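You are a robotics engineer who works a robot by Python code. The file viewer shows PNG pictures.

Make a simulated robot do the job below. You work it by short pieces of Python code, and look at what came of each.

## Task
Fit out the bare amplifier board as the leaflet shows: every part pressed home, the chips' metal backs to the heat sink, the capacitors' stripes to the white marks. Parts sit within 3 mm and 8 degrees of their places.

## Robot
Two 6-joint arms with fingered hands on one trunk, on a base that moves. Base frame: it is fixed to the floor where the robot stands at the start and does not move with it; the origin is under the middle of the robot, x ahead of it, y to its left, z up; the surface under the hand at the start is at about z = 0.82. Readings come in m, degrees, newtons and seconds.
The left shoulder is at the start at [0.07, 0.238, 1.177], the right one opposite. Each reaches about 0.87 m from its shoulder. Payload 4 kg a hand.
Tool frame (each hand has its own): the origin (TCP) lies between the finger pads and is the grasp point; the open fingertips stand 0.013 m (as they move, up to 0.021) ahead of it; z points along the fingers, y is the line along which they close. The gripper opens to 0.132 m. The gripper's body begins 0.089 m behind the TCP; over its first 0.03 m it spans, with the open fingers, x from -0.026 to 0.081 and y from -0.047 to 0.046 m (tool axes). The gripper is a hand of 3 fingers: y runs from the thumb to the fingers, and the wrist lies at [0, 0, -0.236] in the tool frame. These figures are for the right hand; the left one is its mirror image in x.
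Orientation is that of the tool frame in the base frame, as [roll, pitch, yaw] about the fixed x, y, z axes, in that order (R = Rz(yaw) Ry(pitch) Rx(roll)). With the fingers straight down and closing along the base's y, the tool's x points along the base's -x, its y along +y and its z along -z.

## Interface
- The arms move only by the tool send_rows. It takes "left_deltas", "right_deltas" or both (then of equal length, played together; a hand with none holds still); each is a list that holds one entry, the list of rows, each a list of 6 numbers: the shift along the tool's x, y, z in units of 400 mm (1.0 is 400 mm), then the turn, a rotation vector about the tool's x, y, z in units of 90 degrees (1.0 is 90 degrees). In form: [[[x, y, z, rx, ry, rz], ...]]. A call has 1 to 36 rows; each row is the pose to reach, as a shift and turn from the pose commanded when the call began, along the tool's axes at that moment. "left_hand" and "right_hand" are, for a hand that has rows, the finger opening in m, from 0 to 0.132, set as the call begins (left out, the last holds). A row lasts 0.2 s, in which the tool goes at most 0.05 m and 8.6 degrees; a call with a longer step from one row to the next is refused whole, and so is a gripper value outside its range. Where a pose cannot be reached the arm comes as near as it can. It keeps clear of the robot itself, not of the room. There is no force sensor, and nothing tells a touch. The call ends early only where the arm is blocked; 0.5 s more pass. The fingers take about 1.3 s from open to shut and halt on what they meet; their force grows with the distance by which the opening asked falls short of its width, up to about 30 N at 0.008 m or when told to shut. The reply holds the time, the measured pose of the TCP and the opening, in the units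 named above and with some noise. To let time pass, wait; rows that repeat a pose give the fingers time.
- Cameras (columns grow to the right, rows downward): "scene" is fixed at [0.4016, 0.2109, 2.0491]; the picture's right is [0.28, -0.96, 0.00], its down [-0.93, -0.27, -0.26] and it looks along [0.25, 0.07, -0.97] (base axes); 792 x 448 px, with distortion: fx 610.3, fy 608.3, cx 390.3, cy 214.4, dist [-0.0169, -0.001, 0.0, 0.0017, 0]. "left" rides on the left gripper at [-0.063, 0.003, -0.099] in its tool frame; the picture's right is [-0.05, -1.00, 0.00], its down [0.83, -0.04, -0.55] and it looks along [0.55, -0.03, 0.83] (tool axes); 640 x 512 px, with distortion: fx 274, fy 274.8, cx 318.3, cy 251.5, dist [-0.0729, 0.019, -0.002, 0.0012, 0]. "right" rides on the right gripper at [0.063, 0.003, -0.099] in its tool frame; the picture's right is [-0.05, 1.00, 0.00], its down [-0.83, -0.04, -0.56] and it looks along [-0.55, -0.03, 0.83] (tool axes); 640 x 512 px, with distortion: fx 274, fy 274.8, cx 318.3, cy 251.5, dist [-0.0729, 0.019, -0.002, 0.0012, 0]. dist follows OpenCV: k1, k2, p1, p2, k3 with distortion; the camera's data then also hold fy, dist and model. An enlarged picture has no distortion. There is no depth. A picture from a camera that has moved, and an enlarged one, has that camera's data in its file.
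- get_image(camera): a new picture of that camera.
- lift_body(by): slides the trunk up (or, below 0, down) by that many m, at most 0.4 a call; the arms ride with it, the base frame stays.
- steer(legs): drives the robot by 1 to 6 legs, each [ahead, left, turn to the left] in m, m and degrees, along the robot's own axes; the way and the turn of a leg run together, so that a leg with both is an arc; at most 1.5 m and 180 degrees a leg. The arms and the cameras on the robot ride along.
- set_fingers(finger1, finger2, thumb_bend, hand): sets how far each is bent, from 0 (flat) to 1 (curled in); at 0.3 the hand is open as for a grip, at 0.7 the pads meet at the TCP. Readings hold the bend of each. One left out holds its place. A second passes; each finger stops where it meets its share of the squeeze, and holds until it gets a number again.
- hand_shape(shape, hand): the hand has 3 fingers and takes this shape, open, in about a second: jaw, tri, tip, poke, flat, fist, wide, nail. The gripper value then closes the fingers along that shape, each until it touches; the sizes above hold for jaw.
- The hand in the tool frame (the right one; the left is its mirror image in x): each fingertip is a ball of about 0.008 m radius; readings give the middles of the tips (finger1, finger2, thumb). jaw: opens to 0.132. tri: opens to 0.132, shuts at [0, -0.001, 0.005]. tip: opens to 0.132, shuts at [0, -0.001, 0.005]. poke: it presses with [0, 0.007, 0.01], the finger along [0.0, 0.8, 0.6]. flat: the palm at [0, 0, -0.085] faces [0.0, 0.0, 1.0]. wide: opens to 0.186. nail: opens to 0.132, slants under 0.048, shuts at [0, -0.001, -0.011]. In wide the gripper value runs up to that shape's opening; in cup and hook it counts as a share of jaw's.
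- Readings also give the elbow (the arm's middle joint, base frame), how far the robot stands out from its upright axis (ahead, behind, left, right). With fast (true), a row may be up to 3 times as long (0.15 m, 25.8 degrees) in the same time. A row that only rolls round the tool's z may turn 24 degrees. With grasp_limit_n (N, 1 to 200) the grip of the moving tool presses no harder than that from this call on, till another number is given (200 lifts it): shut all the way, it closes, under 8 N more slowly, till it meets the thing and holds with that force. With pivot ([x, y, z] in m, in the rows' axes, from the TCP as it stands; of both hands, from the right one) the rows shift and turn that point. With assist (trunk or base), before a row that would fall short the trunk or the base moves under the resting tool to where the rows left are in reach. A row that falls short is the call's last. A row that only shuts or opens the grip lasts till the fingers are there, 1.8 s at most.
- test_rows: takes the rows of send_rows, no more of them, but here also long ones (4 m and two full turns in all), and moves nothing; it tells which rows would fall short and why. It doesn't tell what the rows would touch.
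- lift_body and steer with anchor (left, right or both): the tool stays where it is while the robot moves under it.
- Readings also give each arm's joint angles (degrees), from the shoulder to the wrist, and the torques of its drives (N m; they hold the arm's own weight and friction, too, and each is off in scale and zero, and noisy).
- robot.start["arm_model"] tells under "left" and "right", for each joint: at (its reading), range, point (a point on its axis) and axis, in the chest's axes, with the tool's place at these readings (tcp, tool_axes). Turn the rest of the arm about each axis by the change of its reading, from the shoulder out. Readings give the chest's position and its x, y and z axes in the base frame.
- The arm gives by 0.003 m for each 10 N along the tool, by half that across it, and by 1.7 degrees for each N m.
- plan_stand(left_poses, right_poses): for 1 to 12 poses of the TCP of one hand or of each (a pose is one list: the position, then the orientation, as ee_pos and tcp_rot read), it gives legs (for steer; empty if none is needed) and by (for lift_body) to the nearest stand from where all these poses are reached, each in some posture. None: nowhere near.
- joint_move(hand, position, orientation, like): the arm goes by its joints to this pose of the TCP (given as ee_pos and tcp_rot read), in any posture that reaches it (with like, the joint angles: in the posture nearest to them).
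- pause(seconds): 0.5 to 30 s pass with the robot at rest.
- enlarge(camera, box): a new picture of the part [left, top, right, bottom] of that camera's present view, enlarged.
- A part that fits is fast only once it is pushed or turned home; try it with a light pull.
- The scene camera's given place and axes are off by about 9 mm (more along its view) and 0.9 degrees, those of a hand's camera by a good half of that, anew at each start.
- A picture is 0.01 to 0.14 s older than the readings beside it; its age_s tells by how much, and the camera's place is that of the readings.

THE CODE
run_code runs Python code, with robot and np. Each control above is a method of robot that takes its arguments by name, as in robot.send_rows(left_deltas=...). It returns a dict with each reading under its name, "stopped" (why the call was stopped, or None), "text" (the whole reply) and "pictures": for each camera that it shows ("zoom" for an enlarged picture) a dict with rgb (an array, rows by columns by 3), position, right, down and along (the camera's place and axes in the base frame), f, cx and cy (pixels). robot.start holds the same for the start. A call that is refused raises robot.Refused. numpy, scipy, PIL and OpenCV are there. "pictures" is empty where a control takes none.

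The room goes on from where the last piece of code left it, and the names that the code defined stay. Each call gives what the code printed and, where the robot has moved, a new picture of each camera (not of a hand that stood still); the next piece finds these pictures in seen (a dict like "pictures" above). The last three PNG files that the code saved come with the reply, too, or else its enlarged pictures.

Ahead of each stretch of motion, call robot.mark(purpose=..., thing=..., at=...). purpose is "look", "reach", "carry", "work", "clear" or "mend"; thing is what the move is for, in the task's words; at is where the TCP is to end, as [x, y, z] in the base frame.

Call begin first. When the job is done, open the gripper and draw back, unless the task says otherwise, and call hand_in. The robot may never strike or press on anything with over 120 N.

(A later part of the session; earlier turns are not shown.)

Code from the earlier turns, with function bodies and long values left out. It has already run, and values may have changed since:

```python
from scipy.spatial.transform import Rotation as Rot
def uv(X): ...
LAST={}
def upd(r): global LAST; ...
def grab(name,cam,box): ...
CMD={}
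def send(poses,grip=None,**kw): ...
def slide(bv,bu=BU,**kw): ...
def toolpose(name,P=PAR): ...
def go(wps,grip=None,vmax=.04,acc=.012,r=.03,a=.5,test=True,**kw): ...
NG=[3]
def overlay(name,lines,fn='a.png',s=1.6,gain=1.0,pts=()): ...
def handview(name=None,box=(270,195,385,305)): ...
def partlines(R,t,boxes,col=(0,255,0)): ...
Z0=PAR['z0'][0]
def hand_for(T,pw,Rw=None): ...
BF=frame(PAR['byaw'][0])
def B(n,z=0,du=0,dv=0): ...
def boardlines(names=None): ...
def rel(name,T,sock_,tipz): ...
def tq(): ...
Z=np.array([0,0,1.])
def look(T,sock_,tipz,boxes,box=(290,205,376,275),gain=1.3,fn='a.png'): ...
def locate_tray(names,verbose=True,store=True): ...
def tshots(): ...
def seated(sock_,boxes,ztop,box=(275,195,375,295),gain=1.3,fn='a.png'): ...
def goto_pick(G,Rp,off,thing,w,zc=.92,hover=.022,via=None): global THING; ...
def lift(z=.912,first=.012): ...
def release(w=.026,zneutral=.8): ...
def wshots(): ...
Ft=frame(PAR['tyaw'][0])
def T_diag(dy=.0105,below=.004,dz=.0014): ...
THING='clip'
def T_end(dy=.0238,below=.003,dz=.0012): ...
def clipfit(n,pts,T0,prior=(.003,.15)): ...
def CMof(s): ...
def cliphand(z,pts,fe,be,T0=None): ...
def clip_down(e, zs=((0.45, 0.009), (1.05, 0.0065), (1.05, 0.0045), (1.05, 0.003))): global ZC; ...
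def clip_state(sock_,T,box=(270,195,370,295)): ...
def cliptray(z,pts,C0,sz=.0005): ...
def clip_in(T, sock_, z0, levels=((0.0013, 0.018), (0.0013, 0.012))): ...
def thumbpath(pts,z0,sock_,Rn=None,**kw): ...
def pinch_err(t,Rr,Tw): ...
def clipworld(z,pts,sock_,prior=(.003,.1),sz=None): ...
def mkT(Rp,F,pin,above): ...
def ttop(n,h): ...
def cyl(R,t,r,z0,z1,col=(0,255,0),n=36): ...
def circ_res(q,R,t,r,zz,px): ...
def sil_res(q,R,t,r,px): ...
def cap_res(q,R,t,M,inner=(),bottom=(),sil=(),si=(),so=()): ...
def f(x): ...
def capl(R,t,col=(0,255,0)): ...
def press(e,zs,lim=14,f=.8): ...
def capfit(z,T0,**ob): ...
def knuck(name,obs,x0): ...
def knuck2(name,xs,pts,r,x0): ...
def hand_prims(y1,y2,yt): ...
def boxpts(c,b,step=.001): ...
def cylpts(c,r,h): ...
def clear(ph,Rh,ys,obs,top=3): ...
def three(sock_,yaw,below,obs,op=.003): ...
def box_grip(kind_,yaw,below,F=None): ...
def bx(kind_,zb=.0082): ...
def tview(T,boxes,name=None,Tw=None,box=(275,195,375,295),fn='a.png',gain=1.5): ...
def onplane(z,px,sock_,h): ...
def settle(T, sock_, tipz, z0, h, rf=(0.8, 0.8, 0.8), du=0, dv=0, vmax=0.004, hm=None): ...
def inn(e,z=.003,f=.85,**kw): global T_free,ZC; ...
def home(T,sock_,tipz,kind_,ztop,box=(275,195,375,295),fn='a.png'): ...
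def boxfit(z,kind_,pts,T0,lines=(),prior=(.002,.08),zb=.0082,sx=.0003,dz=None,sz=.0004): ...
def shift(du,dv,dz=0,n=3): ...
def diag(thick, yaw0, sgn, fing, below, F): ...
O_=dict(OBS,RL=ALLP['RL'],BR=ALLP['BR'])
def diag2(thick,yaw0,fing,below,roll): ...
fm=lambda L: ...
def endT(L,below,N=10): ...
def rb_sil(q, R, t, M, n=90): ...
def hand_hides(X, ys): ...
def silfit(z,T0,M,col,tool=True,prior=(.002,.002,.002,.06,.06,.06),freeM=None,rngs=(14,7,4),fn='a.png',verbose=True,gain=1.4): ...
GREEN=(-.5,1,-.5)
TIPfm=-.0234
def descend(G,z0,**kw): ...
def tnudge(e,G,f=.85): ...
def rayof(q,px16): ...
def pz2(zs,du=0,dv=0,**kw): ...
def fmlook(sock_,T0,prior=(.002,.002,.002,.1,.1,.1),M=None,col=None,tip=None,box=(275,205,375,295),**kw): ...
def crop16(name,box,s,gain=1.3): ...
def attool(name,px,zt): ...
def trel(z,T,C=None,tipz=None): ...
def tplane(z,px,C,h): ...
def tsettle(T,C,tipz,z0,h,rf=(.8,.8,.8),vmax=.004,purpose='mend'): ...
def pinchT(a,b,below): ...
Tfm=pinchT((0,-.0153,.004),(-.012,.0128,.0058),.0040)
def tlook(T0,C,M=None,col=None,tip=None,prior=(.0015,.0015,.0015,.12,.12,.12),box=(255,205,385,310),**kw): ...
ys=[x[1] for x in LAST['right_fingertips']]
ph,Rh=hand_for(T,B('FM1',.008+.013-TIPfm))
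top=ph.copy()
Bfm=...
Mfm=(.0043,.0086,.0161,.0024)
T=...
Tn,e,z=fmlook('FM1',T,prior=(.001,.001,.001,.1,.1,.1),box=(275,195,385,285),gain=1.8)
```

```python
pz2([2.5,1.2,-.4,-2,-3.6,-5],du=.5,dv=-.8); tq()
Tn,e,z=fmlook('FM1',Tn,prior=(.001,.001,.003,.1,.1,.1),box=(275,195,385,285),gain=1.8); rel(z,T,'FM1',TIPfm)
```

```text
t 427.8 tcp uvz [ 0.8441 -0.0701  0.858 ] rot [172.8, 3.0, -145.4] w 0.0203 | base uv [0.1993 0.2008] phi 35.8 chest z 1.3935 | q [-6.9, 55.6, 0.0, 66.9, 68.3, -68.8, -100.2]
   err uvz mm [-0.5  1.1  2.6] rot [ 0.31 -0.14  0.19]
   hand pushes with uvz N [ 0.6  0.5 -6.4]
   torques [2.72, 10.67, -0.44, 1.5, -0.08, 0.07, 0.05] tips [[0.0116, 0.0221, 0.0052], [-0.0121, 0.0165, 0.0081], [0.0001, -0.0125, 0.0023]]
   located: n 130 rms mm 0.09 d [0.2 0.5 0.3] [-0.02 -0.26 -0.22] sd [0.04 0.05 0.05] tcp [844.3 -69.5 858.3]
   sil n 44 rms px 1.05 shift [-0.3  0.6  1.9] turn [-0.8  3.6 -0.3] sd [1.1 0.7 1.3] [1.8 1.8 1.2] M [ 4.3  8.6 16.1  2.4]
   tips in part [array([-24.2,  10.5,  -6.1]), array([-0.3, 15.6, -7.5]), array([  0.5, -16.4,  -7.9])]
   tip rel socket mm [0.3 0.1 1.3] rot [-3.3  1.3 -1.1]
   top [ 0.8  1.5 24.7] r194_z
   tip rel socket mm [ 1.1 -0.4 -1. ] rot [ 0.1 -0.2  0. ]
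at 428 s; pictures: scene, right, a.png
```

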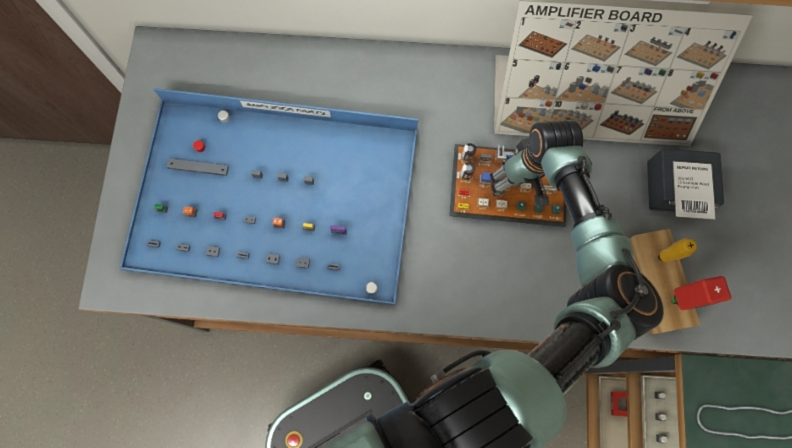

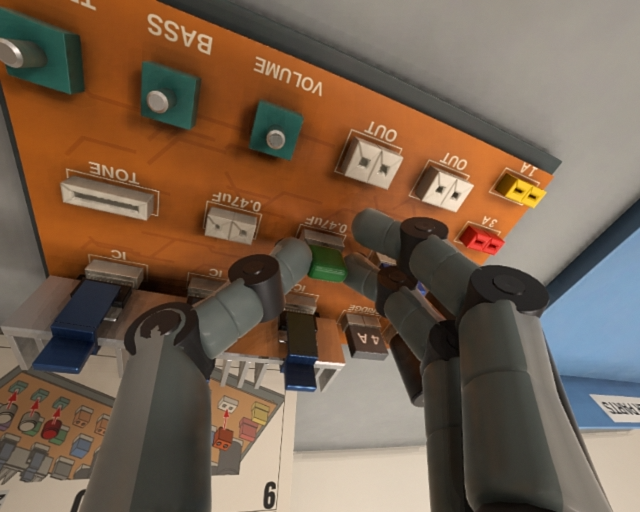

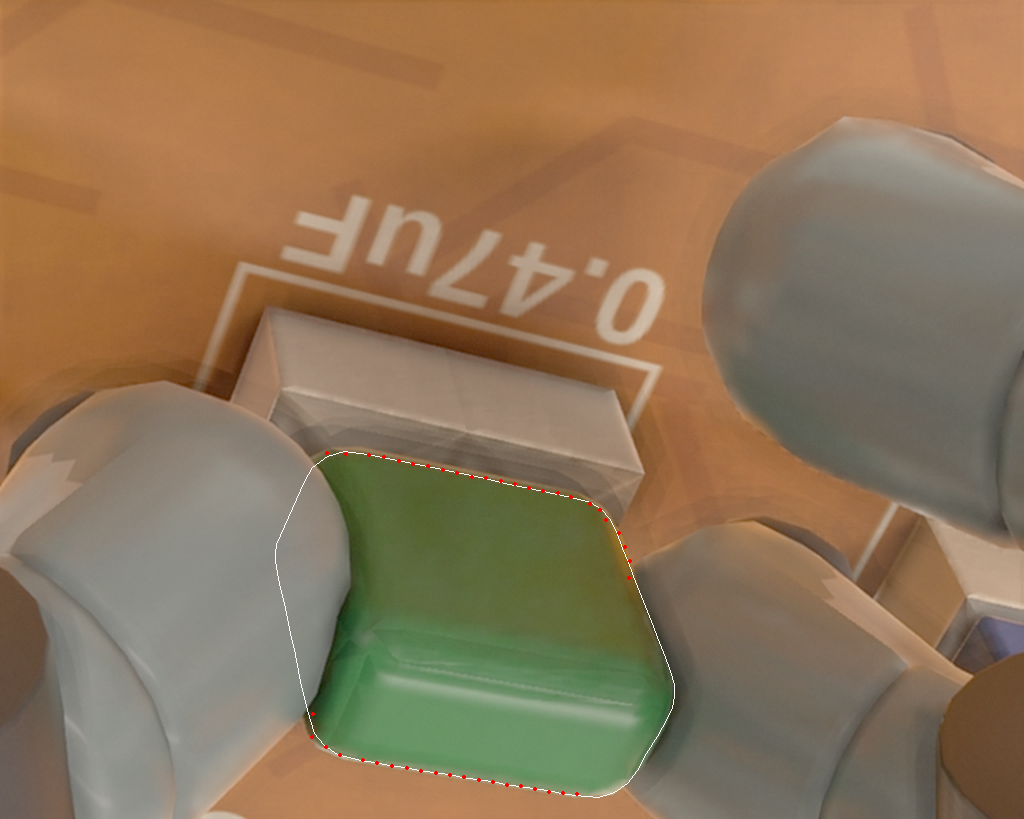

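```python
pz2([-6,-7],du=-.3,dv=-.5); tq()
Tn,e,z=fmlook('FM1',Tn,prior=(.001,.001,.002,.1,.1,.1),box=(275,195,385,285),gain=1.8); rel(z,T,'FM1',TIPfm)
overlay(z,partlines(BF,B('FM1',.0245),Bfm[:1])+boardlines(['FM1']),'b.png',gain=1.8)
```

```text
t 428.3 tcp uvz [ 0.8452 -0.071   0.857 ] rot [172.8, 3.1, -145.5] w 0.0202 | base uv [0.1993 0.2008] phi 35.8 chest z 1.3936 | q [-6.8, 55.5, 0.0, 66.6, 68.3, -68.7, -100.5]
   err uvz mm [0.8 0.7 3.6] rot [ 0.34 -0.23  0.09]
   hand pushes with uvz N [ 0.6  0.3 -8.3]
   torques [2.35, 9.96, -0.29, 1.05, -0.19, 0.01, 0.02] tips [[0.0116, 0.0221, 0.0052], [-0.0121, 0.0165, 0.0081], [0.0, -0.0115, 0.0029]]
   located: n 125 rms mm 0.09 d [-0.9  1.   0.4] [-0.03 -0.22 -0.12] sd [0.04 0.05 0.04] tcp [844.3 -70.  857.4]
   sil n 42 rms px 0.78 shift [0.2 0.3 0.4] turn [ 1.2 -0.   0. ] sd [0.8 0.5 0.9] [1.3 1.3 1. ] M [ 4.3  8.6 16.1  2.4]
   tips in part [array([-24.4,  10.1,  -6.7]), array([-0.4, 15.2, -8.2]), array([  0.1, -15.7,  -8.3])]
   tip rel socket mm [0.4 0.5 0.8] rot [-2.   1.2 -1.1]
   top [ 0.9  1.3 24.2] r195_z
   tip rel socket mm [ 1.  -0.9 -1.8] rot [ 0.1 -0.3  0.1]
at 428 s; pictures: scene, a.png, b.png
```

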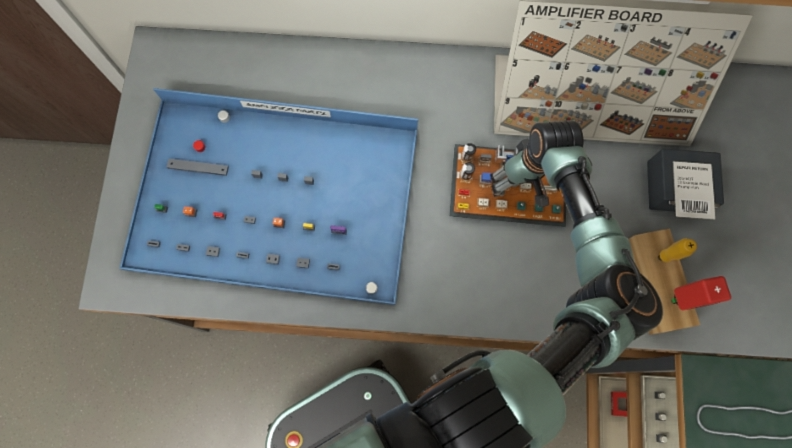

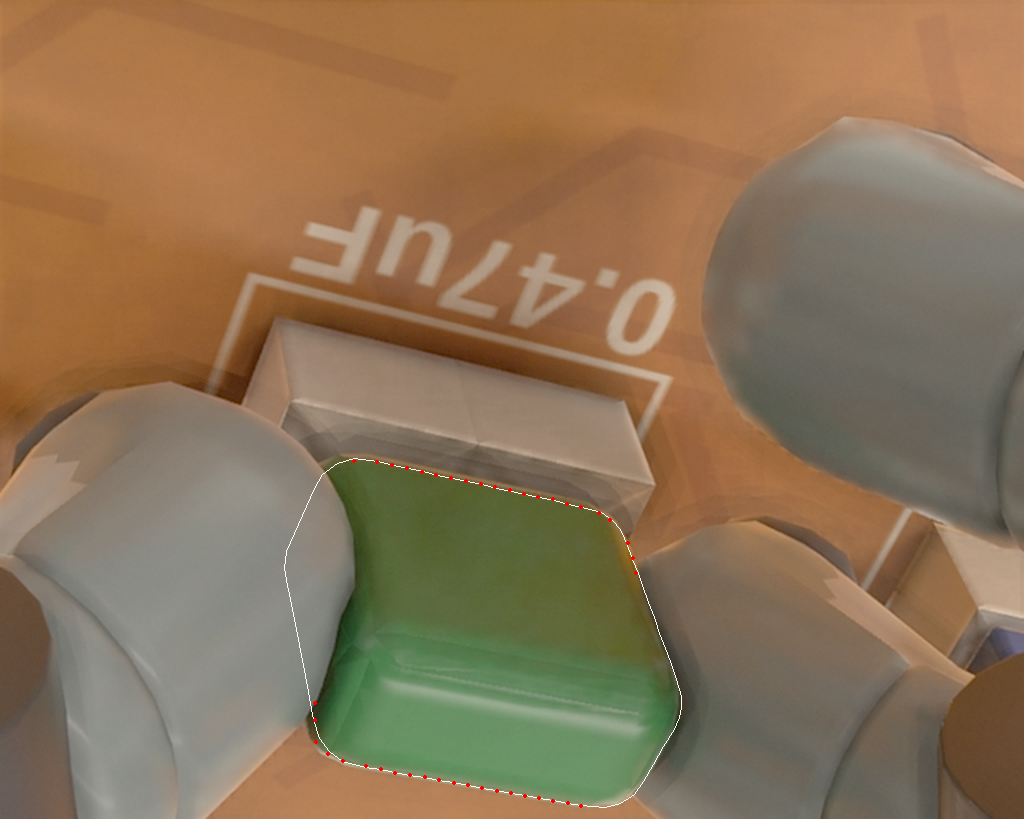

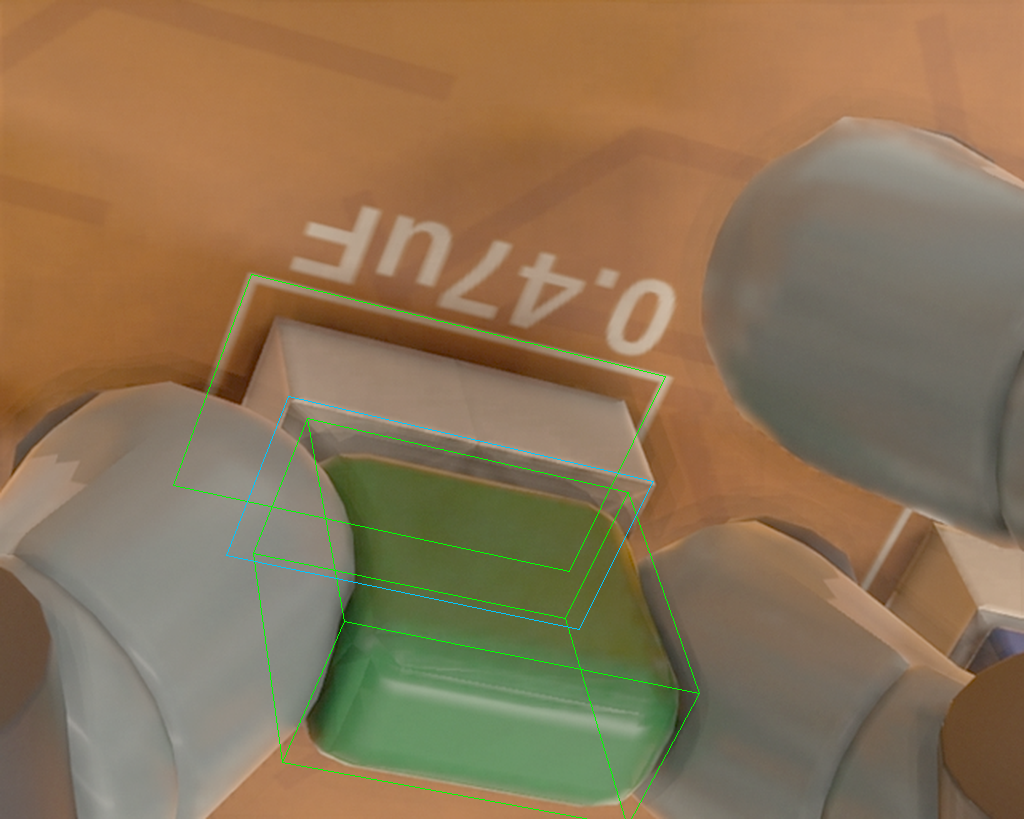

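```python
pz2([-4.5,-2,-.3,1.2,2.2,2.6],du=-.3,dv=-.2); tq()
Tn,e,z=fmlook('FM1',Tn,prior=(.001,.001,.003,.1,.1,.1),box=(275,195,385,285),gain=1.8); rel(z,T,'FM1',TIPfm)
```

```text
t 429.6 tcp uvz [ 0.8447 -0.0715  0.8602] rot [172.7, 2.8, -145.6] w 0.0212 | base uv [0.1993 0.2008] phi 35.8 chest z 1.3942 | q [-8.0, 56.6, 0.0, 68.1, 69.3, -68.7, -99.4]
   err uvz mm [ 0.6  0.4 -2.8] rot [ 0.32  0.09 -0.  ]
   hand pushes with uvz N [-0.3 -1.4  4.9]
   torques [5.37, 14.98, -0.31, 2.37, -0.15, -0.21, 0.07] tips [[0.0116, 0.0221, 0.0052], [-0.0121, 0.0165, 0.0081], [0.0002, -0.0121, 0.0025]]
   located: n 130 rms mm 0.09 d [-1.   1.   0.6] [-0.05 -0.24 -0.08] sd [0.04 0.05 0.05] tcp [843.7 -70.5 860.8]
   sil n 44 rms px 1.1 shift [-0.  -0.5 -3. ] turn [ 2.2 -1.8  0. ] sd [0.9 0.5 1. ] [2.  1.3 1.3] M [ 4.3  8.6 16.1  2.4]
   tips in part [array([-24.5,  10.5,  -3.4]), array([-0.6, 15.4, -5.9]), array([ -0. , -16.1,  -4.4])]
   tip rel socket mm [0.4 0.2 1.2] rot [ 0.1 -0.3 -1.1]
   top [ 0.3  0.2 24.6] r196_z
   tip rel socket mm [ 0.4 -1.4  1.5] rot [ 0.1  0.  -0. ]
at 430 s; pictures: scene, right, a.png
```

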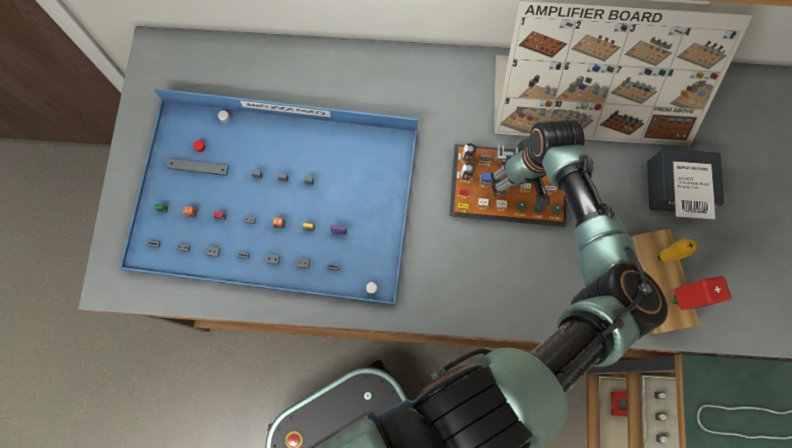

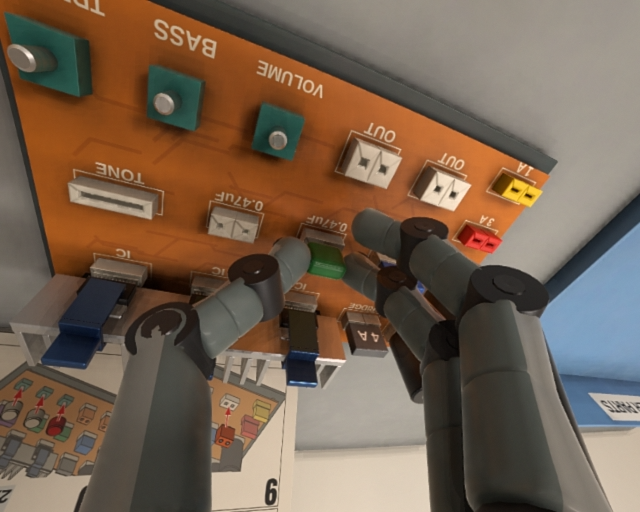

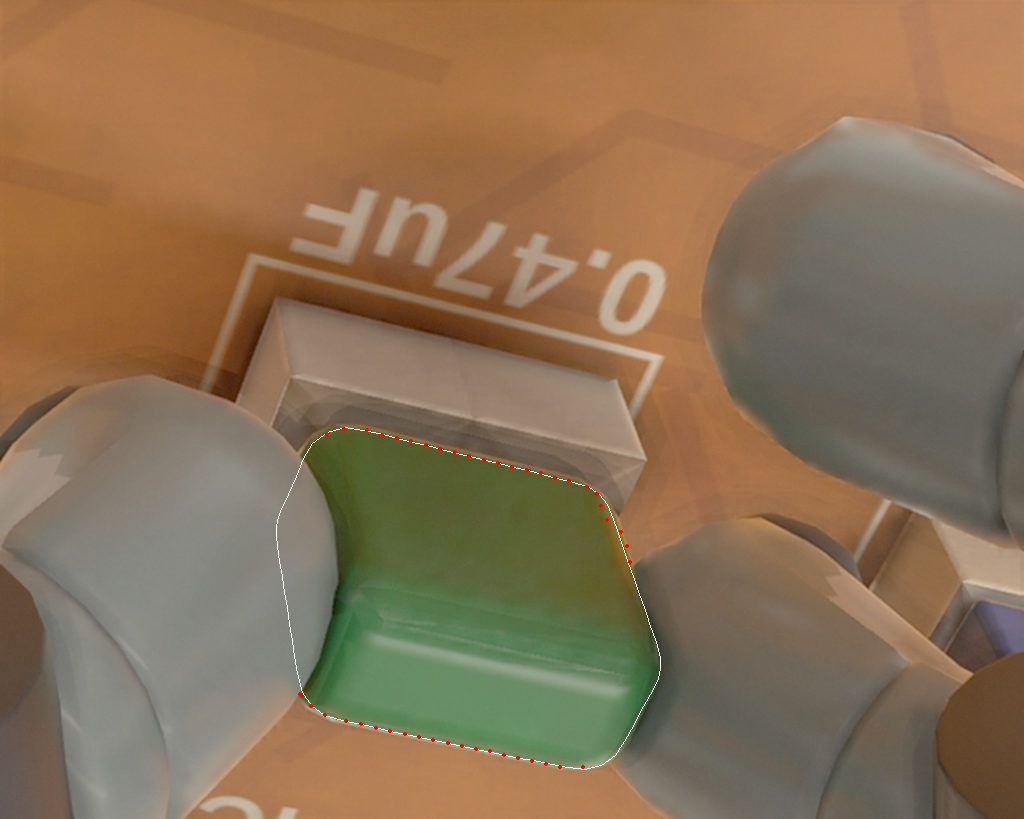

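```python
t,R=toolpose(z)
def filmpts(name,top=.0245,M=(.0043,.0089,.0161,.0024)):
    a,b,H,r=M; g=np.array(np.meshgrid(np.linspace(-a,a,13),np.linspace(-b,b,25),np.linspace(-H,0,22))).reshape(3,-1).T
    c=np.clip(g,[-a+r,-b+r,-H+r],[a-r,b-r,-r]); d=g-c; n=np.linalg.norm(d,axis=1); k=n>1e-6
    return (c[k]+d[k]/n[k,None]*r)@BF.T+B(name,top)
O_['FM1']=filmpts('FM1')
for w in (.021,.023,.025):
    for dv in (0,-.001,-.002):
        y=w/2+.008; print(w,dv,clear(t-Z*.0005+BF@[0,dv,0],R,(y,y,-y-.0005),O_,top=3), clear(t+Z*.008+BF@[0,dv,0],R,(y,y,-y-.0005),O_,top=1))
```

```text
0.021 0 [(np.float64(0.2), 'FM1', 'f2 tip'), (np.float64(3.2), 'RL', 'f2 tip'), (np.float64(14.5), 'C2', 'th pip')] [(np.float64(2.5), 'FM1', 'f2 tip')]
0.021 -0.001 [(np.float64(-0.8), 'FM1', 'f2 tip'), (np.float64(4.0), 'RL', 'f2 tip'), (np.float64(14.6), 'C2', 'th pip')] [(np.float64(1.7), 'FM1', 'f2 tip')]
0.021 -0.002 [(np.float64(-1.8), 'FM1', 'f2 tip'), (np.float64(4.9), 'RL', 'f2 tip'), (np.float64(14.8), 'C2', 'th pip')] [(np.float64(0.9), 'FM1', 'f2 tip')]
0.023 0 [(np.float64(1.1), 'FM1', 'f2 tip'), (np.float64(2.6), 'RL', 'f2 tip'), (np.float64(14.4), 'C2', 'th pip')] [(np.float64(3.3), 'FM1', 'f2 tip')]
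0.023 -0.001 [(np.float64(0.1), 'FM1', 'f2 tip'), (np.float64(3.5), 'RL', 'f2 tip'), (np.float64(14.5), 'C2', 'th pip')] [(np.float64(2.5), 'FM1', 'f2 tip')]
0.023 -0.002 [(np.float64(-0.9), 'FM1', 'f2 tip'), (np.float64(4.3), 'RL', 'f2 tip'), (np.float64(14.7), 'C2', 'th pip')] [(np.float64(1.7), 'FM1', 'f2 tip')]
0.025 0 [(np.float64(2.0), 'FM1', 'f2 tip'), (np.float64(2.1), 'RL', 'f2 tip'), (np.float64(14.2), 'C2', 'th pip')] [(np.float64(4.2), 'FM1', 'f2 tip')]
0.025 -0.001 [(np.float64(1.0), 'FM1', 'f2 tip'), (np.float64(2.9), 'RL', 'f2 tip'), (np.float64(14.4), 'C2', 'th pip')] [(np.float64(3.3), 'FM1', 'f2 tip')]
0.025 -0.002 [(np.float64(0.0), 'FM1', 'f2 tip'), (np.float64(3.8), 'RL', 'f2 tip'), (np.float64(14.6), 'C2', 'th pip')] [(np.float64(2.5), 'FM1', 'f2 tip')]
at 430 s; pictures: none, as the robot has not moved
```

```python
release(.0245,.2); tq()
z1=seated('FM1',Bfm[:1],.0245,box=(275,195,385,285),gain=1.6,fn='b.png')
Cg=ttop('g1',.0242); G,Rp=hand_for(Tfm,Cg,Ft); print(uv(G))
goto_pick(G,Rp,.12,'film capacitor',.028,zc=.935,hover=.02)
t,R=locate_tray(tshots()); z=tview(Tfm,Bfm[:1],Tw=(Ft,Cg),box=(255,190,385,295))
```

```text
t 430.7 tcp uvz [ 0.8448 -0.0715  0.8604] rot [172.8, 2.9, -145.7] w 0.0252 | base uv [0.1993 0.2008] phi 35.8 chest z 1.3929 | q [-7.8, 56.4, 0.0, 67.9, 69.1, -68.7, -99.5]
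   err uvz mm [ 0.7  0.4 -0.2] rot [ 0.27 -0.05 -0.11]
   torques [4.01, 12.68, -0.24, 2.43, 0.06, -0.07, 0.07] tips [[0.0121, 0.0249, 0.0047], [-0.0121, 0.0218, 0.006], [-0.0004, -0.0198, 0.0038]]
   located: n 133 rms mm 0.1 d [-0.9  0.9  0.6] [-0.04 -0.21  0.03] sd [0.04 0.05 0.05] tcp [843.8 -70.6 861. ]
   view r197_z
[0.7222 0.6393 0.8496]
t 435.2 tcp uvz [0.7213 0.3198 0.9352] rot [176.8, 1.3, -147.1] w 0.0248 | base uv [0.1993 0.2008] phi 35.8 chest z 1.3934 | q [13.9, -2.5, 0.0, 96.4, 0.3, -108.0, -75.0]
   err uvz mm [-0.9 -1.1  0.2] rot [ 0.08  0.06 -0.1 ]
t 437.9 tcp uvz [0.7201 0.6348 0.9344] rot [176.8, 1.3, -147.1] w 0.0248 | base uv [0.1961 0.5186] phi 36.4 chest z 1.3927 | q [13.8, -2.6, 0.0, 96.5, 0.3, -108.1, -75.0]
t 439.7 tcp uvz [0.7218 0.6396 0.8703] rot [176.8, 1.3, -147.1] w 0.0277 | base uv [0.1961 0.5185] phi 36.4 chest z 1.3927 | q [12.8, -2.5, 0.0, 86.1, 0.3, -96.6, -75.1]
   err uvz mm [-0.4  0.2  0.7] rot [ 0.08  0.06 -0.1 ]
   tray: n 94 rms mm 0.12 d [ 0.3  1.7 -0.6] [-0.14 -0.2  -0.08] sd [0.19 0.12 0.17] tcp [722.1 641.3 869.7]
at 440 s; pictures: scene, right, left, b.png, a.png
```

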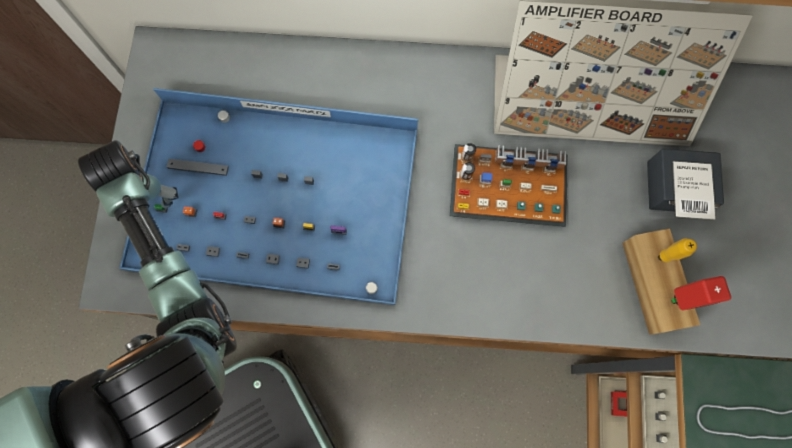

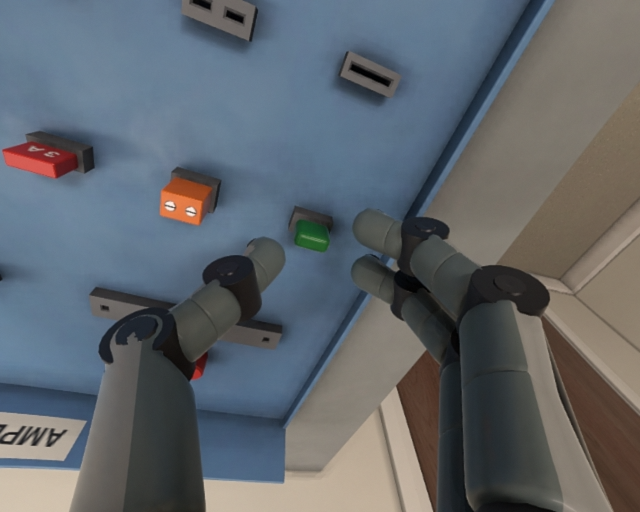

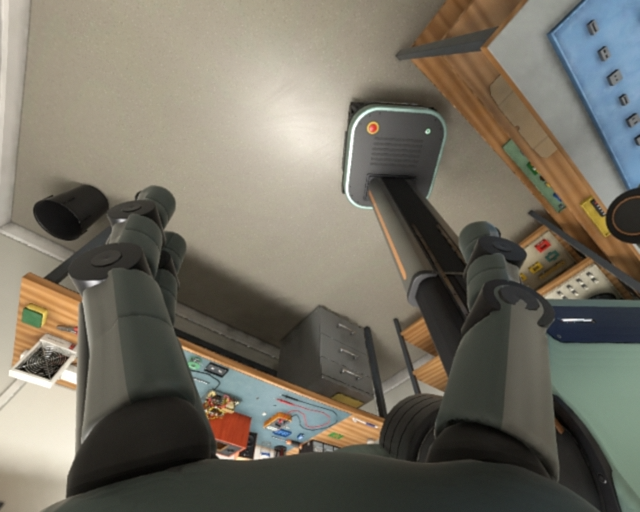

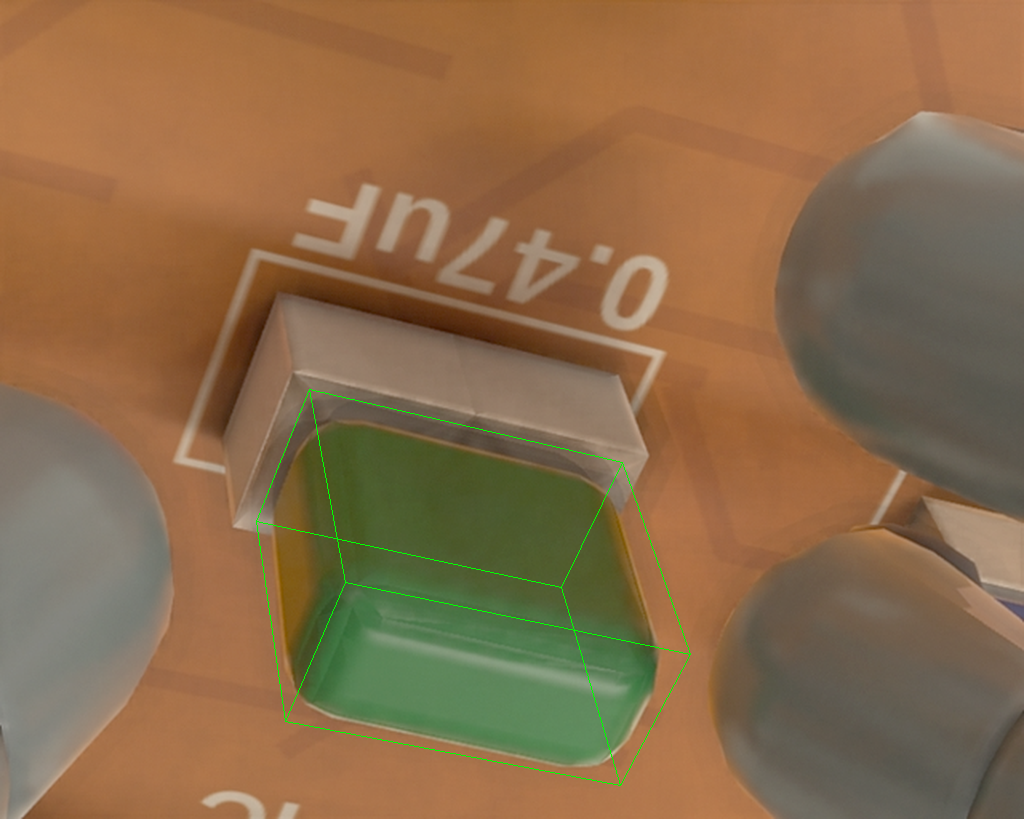

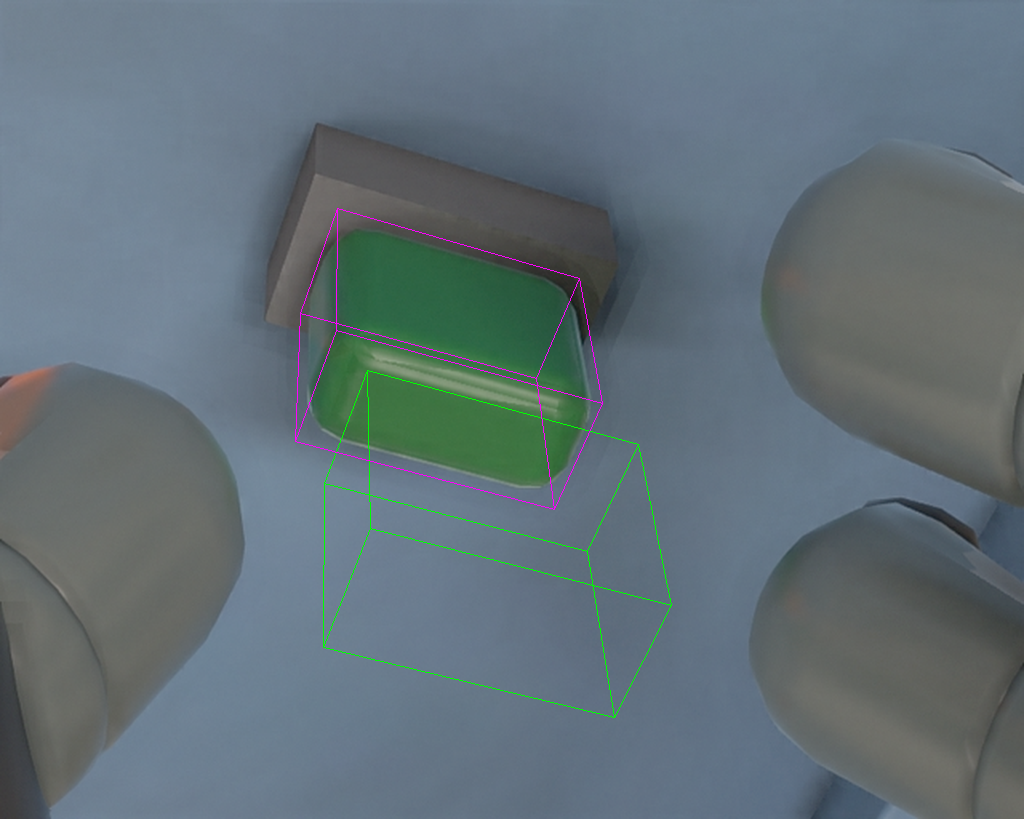

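```python
Tfm=pinchT((0,-.0139,.004),(-.012,.0144,.0066),.0042); G,Rp=hand_for(Tfm,Cg,Ft)
def descend2(G,Rp,z0,**kw):
    t,R=toolpose(z0); d=G-t; p=CMD['p']; Rn=Rp@R.T@CMD['R']; robot.mark(purpose='reach',thing=THING,at=list(G))
    go([(p+d*[1,1,.35],Rn),(p+d,Rn)],vmax=.008,acc=.003,a=0,r=.004,test=False,**kw)
    t,R=locate_tray(tshots()); e=Ft.T@(t-G)*1000; print('   off',e.round(1)); return e,t,R
e,t,R=descend2(G,Rp,z); z='r%d_z'%NG[0]; grab(z,'right',[255,205,385,310])
Tn=silfit(z,(R.T@Ft,R.T@(Cg-t)),Mfm,GREEN,prior=(.001,.001,.0005,.1,.1,.1),gain=1.6); HC=Cg*[1,1,0]+Z*Z0; trel(z,Tn,HC)
```

```text
t 441.1 tcp uvz [0.7214 0.636  0.8508] rot [175.8, 1.7, -147.1] w 0.0277 | base uv [0.1961 0.5185] phi 36.4 chest z 1.3934 | q [11.8, -1.5, 0.0, 83.6, 2.4, -92.6, -75.2]
   err uvz mm [-1.5  0.1  1.1] rot [-0.36 -0.06 -0.12]
   tray: n 78 rms mm 0.11 d [ 0.2  2.  -1.3] [-0.08 -0.1  -0.12] sd [0.09 0.09 0.16] tcp [721.6 637.9 849.5]
   off [-1.2  0.1 -0.1]
   sil n 64 rms px 1.04 shift [-0.2  0.1  0.2] turn [-1.1 -0.3 -0.8] sd [0.4 0.3 0.5] [1.  0.9 0.9] M [ 4.3  8.6 16.1  2.4]
   tips in part [array([-25.5,  13.3,  -2.8]), array([-4.6, 21.8, -1.8]), array([  2.5, -23.2,  -6.7])]
   tip rel holder mm [-0.1 -0.3  1. ] rot [-1.1 -0.3 -0.8]
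at 441 s; pictures: scene, right, a.png
```

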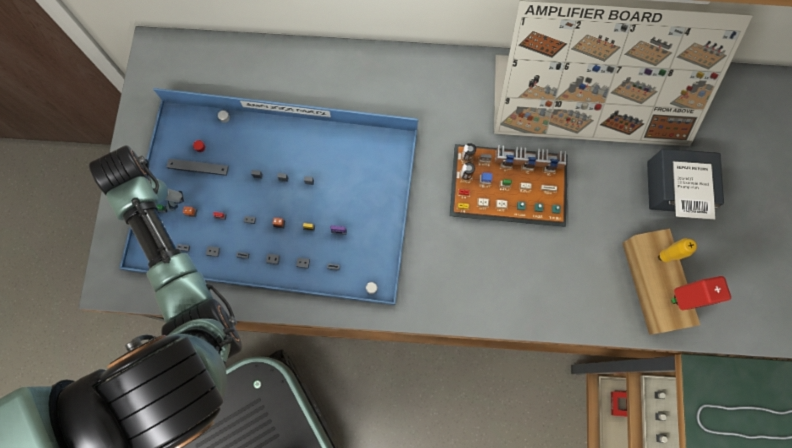

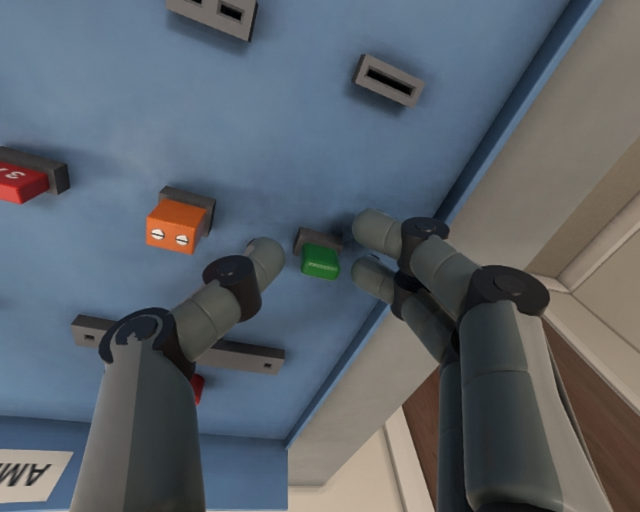

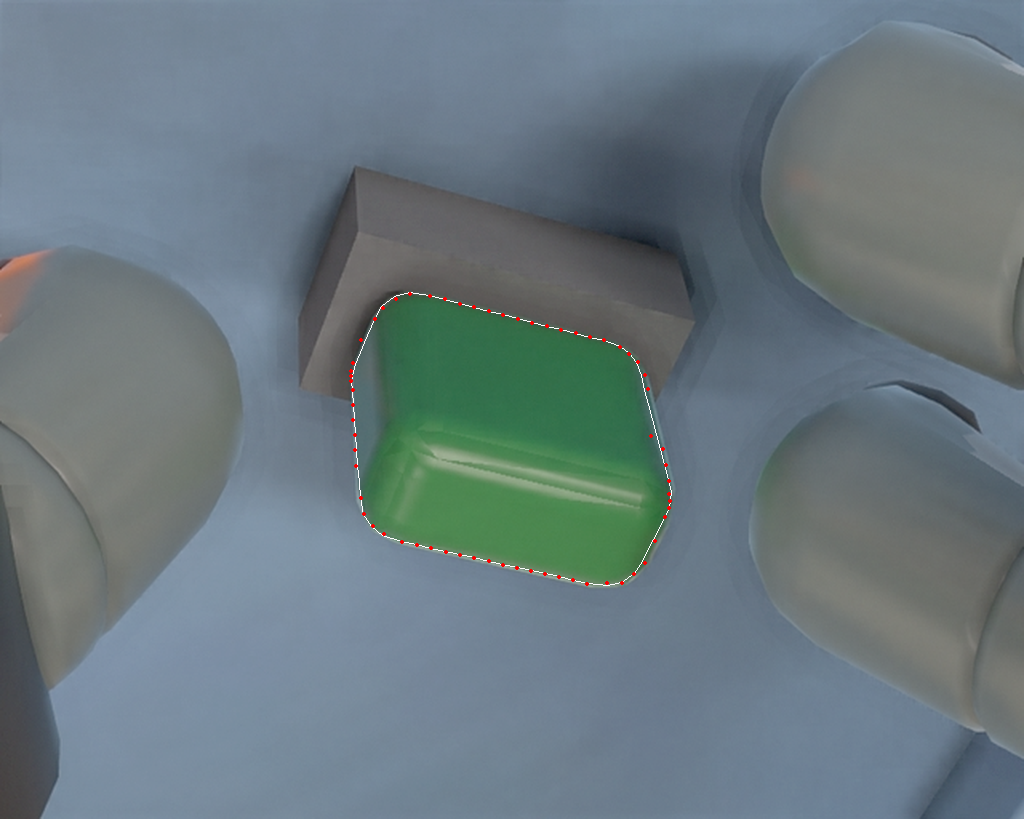

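```python
p=CMD['p'].copy(); d=Ft@np.array([.0009,0,-.0004]); send([(p+d*(k+1)/2,CMD['R']) for k in range(2)],grasp_limit_n=13)
t,R=locate_tray(tshots()); e=Ft.T@(t-G)*1000; print('   off',e.round(1))
if abs(e[0])<1.0 and abs(e[1])<1.3:
    r=upd(robot.set_fingers(finger2=.708,thumb_bend=.676,hand='right')); print(r['right_bend'],r['right_gripper_width']); tq()
Tn,e,z=tlook(Tn,HC)
```

```text
t 441.6 tcp uvz [0.7231 0.636  0.8497] rot [175.5, 1.8, -147.1] w 0.0277 | base uv [0.1961 0.5185] phi 36.4 chest z 1.3934 | q [12.1, -1.4, 0.0, 83.2, 2.5, -92.4, -75.3]
   err uvz mm [-0.6  0.2  0.4] rot [-0.05 -0.04 -0.11]
   tray: n 78 rms mm 0.13 d [-0.3  2.2 -1. ] [-0.27 -0.1  -0.11] sd [0.11 0.11 0.19] tcp [722.9 638.3 848.7]
   off [ 0.1  0.5 -1. ]
[0.61, 0.66, 0.67] 0.0242
   torques [9.31, -1.05, -0.17, 5.47, 0.0, -0.07, 0.05] tips [[0.011, 0.0224, 0.0049], [-0.0125, 0.0138, 0.0073], [-0.001, -0.0146, 0.0048]]
   tray: n 77 rms mm 0.11 d [-0.2  2.3 -1.1] [-0.14 -0.11 -0.1 ] sd [0.1  0.1  0.17] tcp [723.  638.3 848.8]
   sil n 36 rms px 0.75 shift [-0.3 -0.4 -0.1] turn [-0.2  1.1 -2.1] sd [0.9 0.7 1.1] [2.8 1.4 1.9] M [ 4.3  8.6 16.1  2.4]
   tips in part [array([-25.6,  12.8,  -3.1]), array([-0.7, 15.5, -4.9]), array([  1.4, -15.1,  -5.5])]
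   tip rel holder mm [ 0.5 -0.3  0.2] rot [-1.3  0.8 -2.9]
at 443 s; pictures: scene, right, a.png
```

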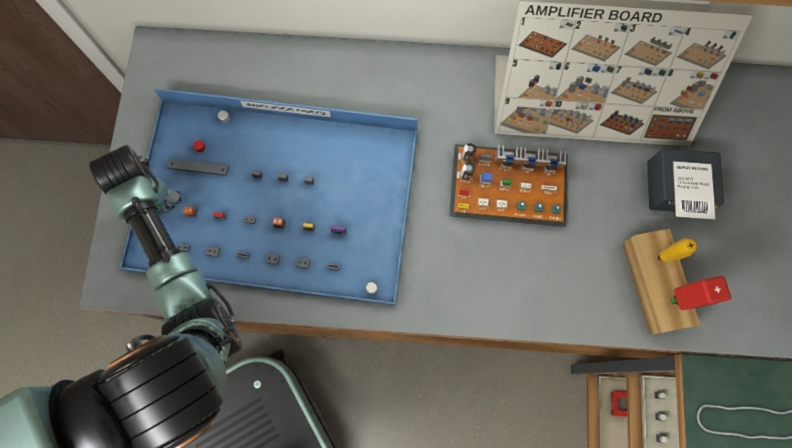

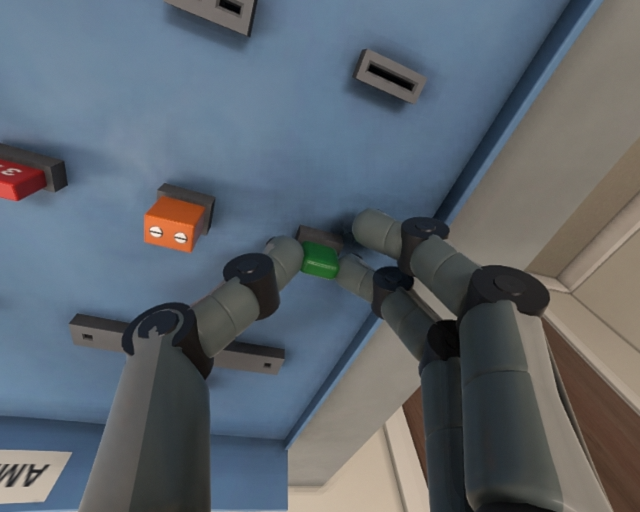

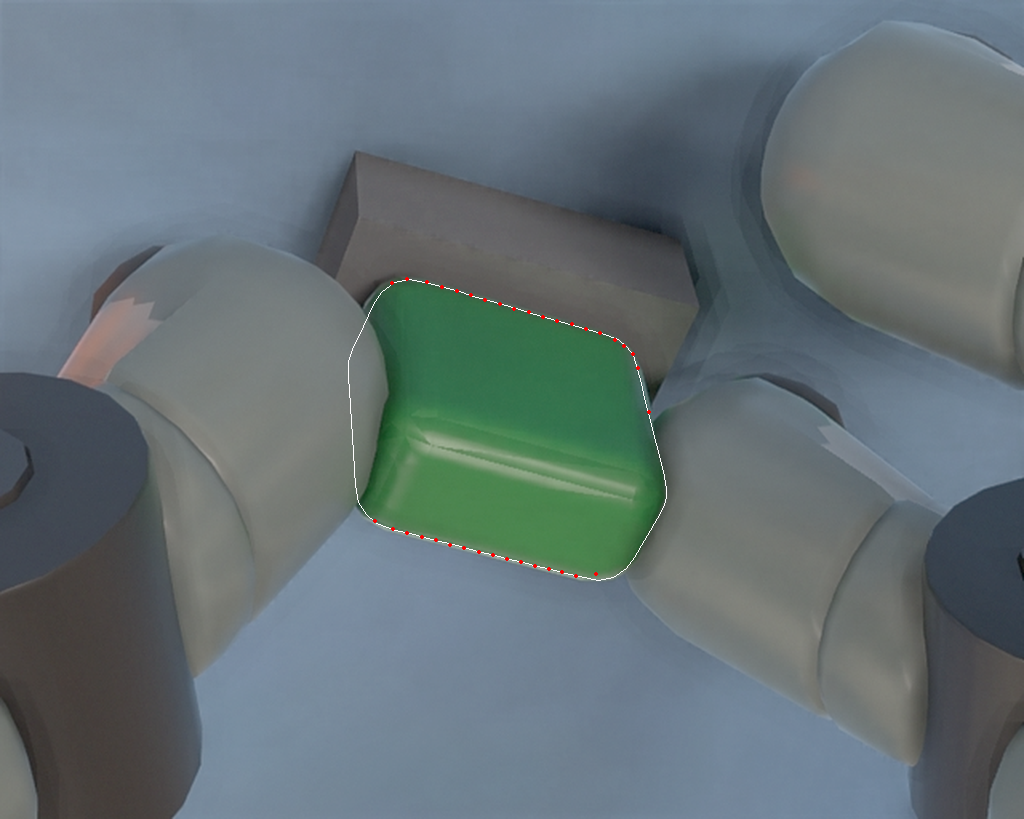

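```python
lift(.925); print(LAST['right_bend'])
z=handview(box=(275,195,385,285)); T=silfit(z,Tn,Mfm,GREEN,prior=(.001,.001,.001,.15,.15,.15),rngs=(20,14,7,4),gain=1.6); print(T)
```

```text
t 445.0 tcp uvz [0.7246 0.6369 0.9258] rot [175.7, 1.7, -147.1] w 0.0228 | base uv [0.1961 0.5185] phi 36.4 chest z 1.3934 | q [13.8, -1.4, 0.0, 94.8, 2.5, -105.7, -74.6]
   err uvz mm [0.9 1.  0.8] rot [-0.27 -0.02 -0.11]
   torques [10.14, -1.58, -0.29, 5.52, -0.07, -0.13, 0.07] tips [[0.011, 0.0224, 0.0049], [-0.0114, 0.0152, 0.0075], [-0.0005, -0.0135, 0.0036]]
[0.61, 0.65, 0.67]
   sil n 43 rms px 0.94 shift [-0.2  0.5 -0. ] turn [0.3 0.9 2.8] sd [0.6 0.6 0.7] [2.4 1.  1.8] M [ 4.3  8.6 16.1  2.4]
   tips in part [array([-24.7,  13.5,  -3.5]), array([-1.3, 15.9, -5.2]), array([ -0. , -15. ,  -4.2])]
(array([[-0.9182, -0.3909, -0.0642],
       [-0.3951,  0.9156,  0.0749],
       [ 0.0295,  0.0941, -0.9951]]), array([-0.0067,  0.0005,  0.0009]))
at 445 s; pictures: scene, right, a.png
```

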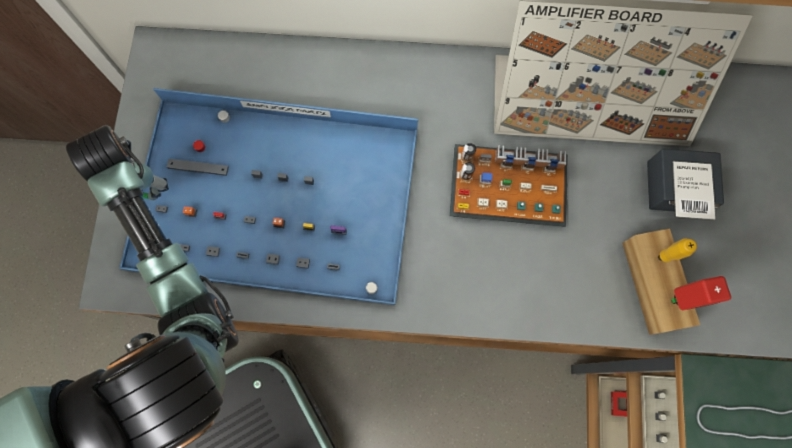

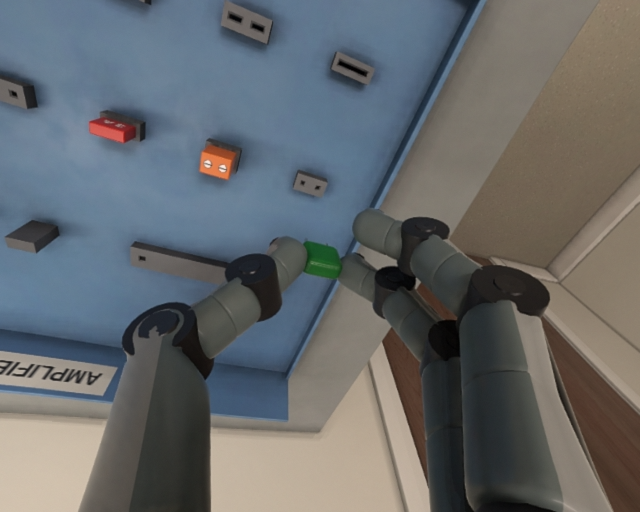

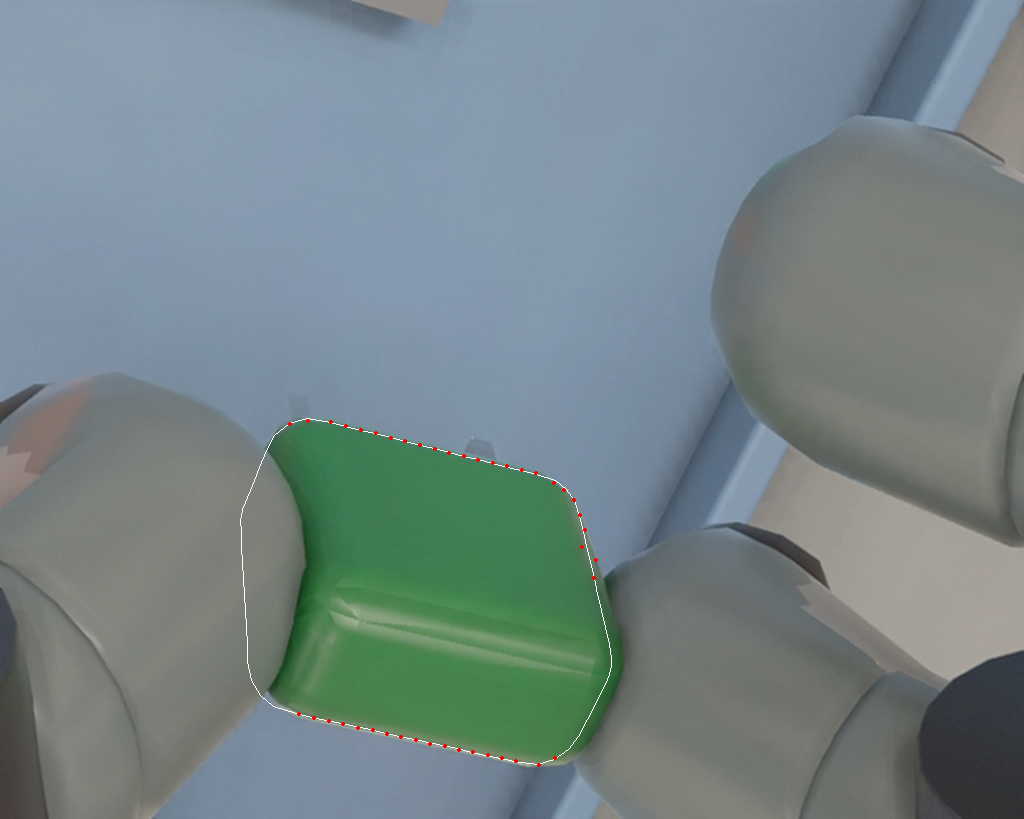

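```python
T0=(T[0]@Rot.from_rotvec([-.04,0,0]).as_matrix(),T[1]+[0,.0008,0])
T=silfit(z,T0,Mfm,GREEN,prior=(.0007,.0007,.0007,.1,.1,.1),rngs=(7,4),pts=[((0,-.0055,TIPfm),(296,400)),((0,.0055,TIPfm),(479,444))],fn='c.png'); print(T)
ys=[x[1] for x in LAST['right_fingertips']]
ph,Rh=hand_for(T,B('FM2',.0245)); print(clear(ph,Rh,ys,O_,top=4), Rot.from_matrix(Rh).as_euler('xyz',degrees=True))
ph,Rh=hand_for(T,B('FM2',.008+.013-TIPfm))
robot.mark(purpose='carry',thing=THING,at=list(ph)); slide(.16)
top=ph.copy(); top[2]=.925
go([(top,Rh),(ph,Rh)],vmax=.04,acc=.007,r=.02,a=0); tq(); print(LAST['right_bend'])
e,rv,z=look(T,'FM2',TIPfm,Bfm,box=(275,195,385,285),fn='b.png',gain=1.7)
Tn=silfit(z,T,Mfm,GREEN,prior=(.0007,.001,.0007,.1,.1,.1),gain=1.8); rel(z,Tn,'FM2',TIPfm)
```

```text
sil n 44 rms px 1.39 shift [-0.3 -0.1  0.5] turn [-0.4 -1.5 -1.9] sd [0.4 0.3 0.5] [0.6 0.5 0.8] M [ 4.3  8.6 16.1  2.4]
   tips in part [array([-24.6,  12.2,  -2.8]), array([-1.3, 15.5, -5. ]), array([  0.9, -15.4,  -5.5])]
(array([[-0.9065, -0.418 , -0.0593],
       [-0.4222,  0.8974,  0.1281],
       [-0.0004,  0.1412, -0.99  ]]), array([-0.0064,  0.0014,  0.0004]))
[(np.float64(6.0), 'FM1', 'f2 tip'), (np.float64(15.1), 'C3', 'th pip'), (np.float64(23.7), 'sink', 'th pip'), (np.float64(24.5), 'IC3', 'th dip')] [ 172.625     3.3982 -143.872 ]
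t 447.9 tcp uvz [0.7311 0.272  0.9253] rot [175.3, 1.8, -147.1] w 0.0228 | base uv [0.2066 0.1529] phi 36.1 chest z 1.3931 | q [13.7, -1.2, 0.0, 94.9, 3.0, -105.6, -74.6]
t 452.3 tcp uvz [ 0.8439 -0.1089  0.8804] rot [172.8, 3.5, -143.9] w 0.0226 | base uv [0.2066 0.1529] phi 36.1 chest z 1.3931 | q [-12.9, 60.8, 0.0, 75.0, 72.7, -67.2, -95.8]
   err uvz mm [ 0.8  2.4 -0.5] rot [-0.12 -0.17 -0.04]
   torques [4.48, 12.78, -0.25, 1.81, -0.04, -0.14, 0.0] tips [[0.011, 0.0224, 0.0049], [-0.0114, 0.0152, 0.0075], [-0.0005, -0.0135, 0.0036]]
[0.61, 0.65, 0.67]
   located: n 127 rms mm 0.1 d [-1.  -0.1  0.8] [-0.17 -0.   -0.12] sd [0.11 0.08 0.11] tcp [ 842.9 -109.   881.2]
   tip rel socket mm [-0.2  2.2 21.3] rot [-0.3 -0.2 -0.2]
   view r203_z
   sil n 46 rms px 0.93 shift [ 0.1  0.1 -0.2] turn [-2.9  0.8 -1.2] sd [0.5 0.5 0.6] [1.8 0.9 1.2] M [ 4.3  8.6 16.1  2.4]
   tips in part [array([-25. ,  11.7,  -2.3]), array([-1.7, 15.6, -4. ]), array([  1.2, -15.2,  -6. ])]
   tip rel socket mm [-0.4  1.1 21.1] rot [-3.2  0.6 -1.3]
at 452 s; pictures: scene, right, left, c.png, b.png, a.png
```

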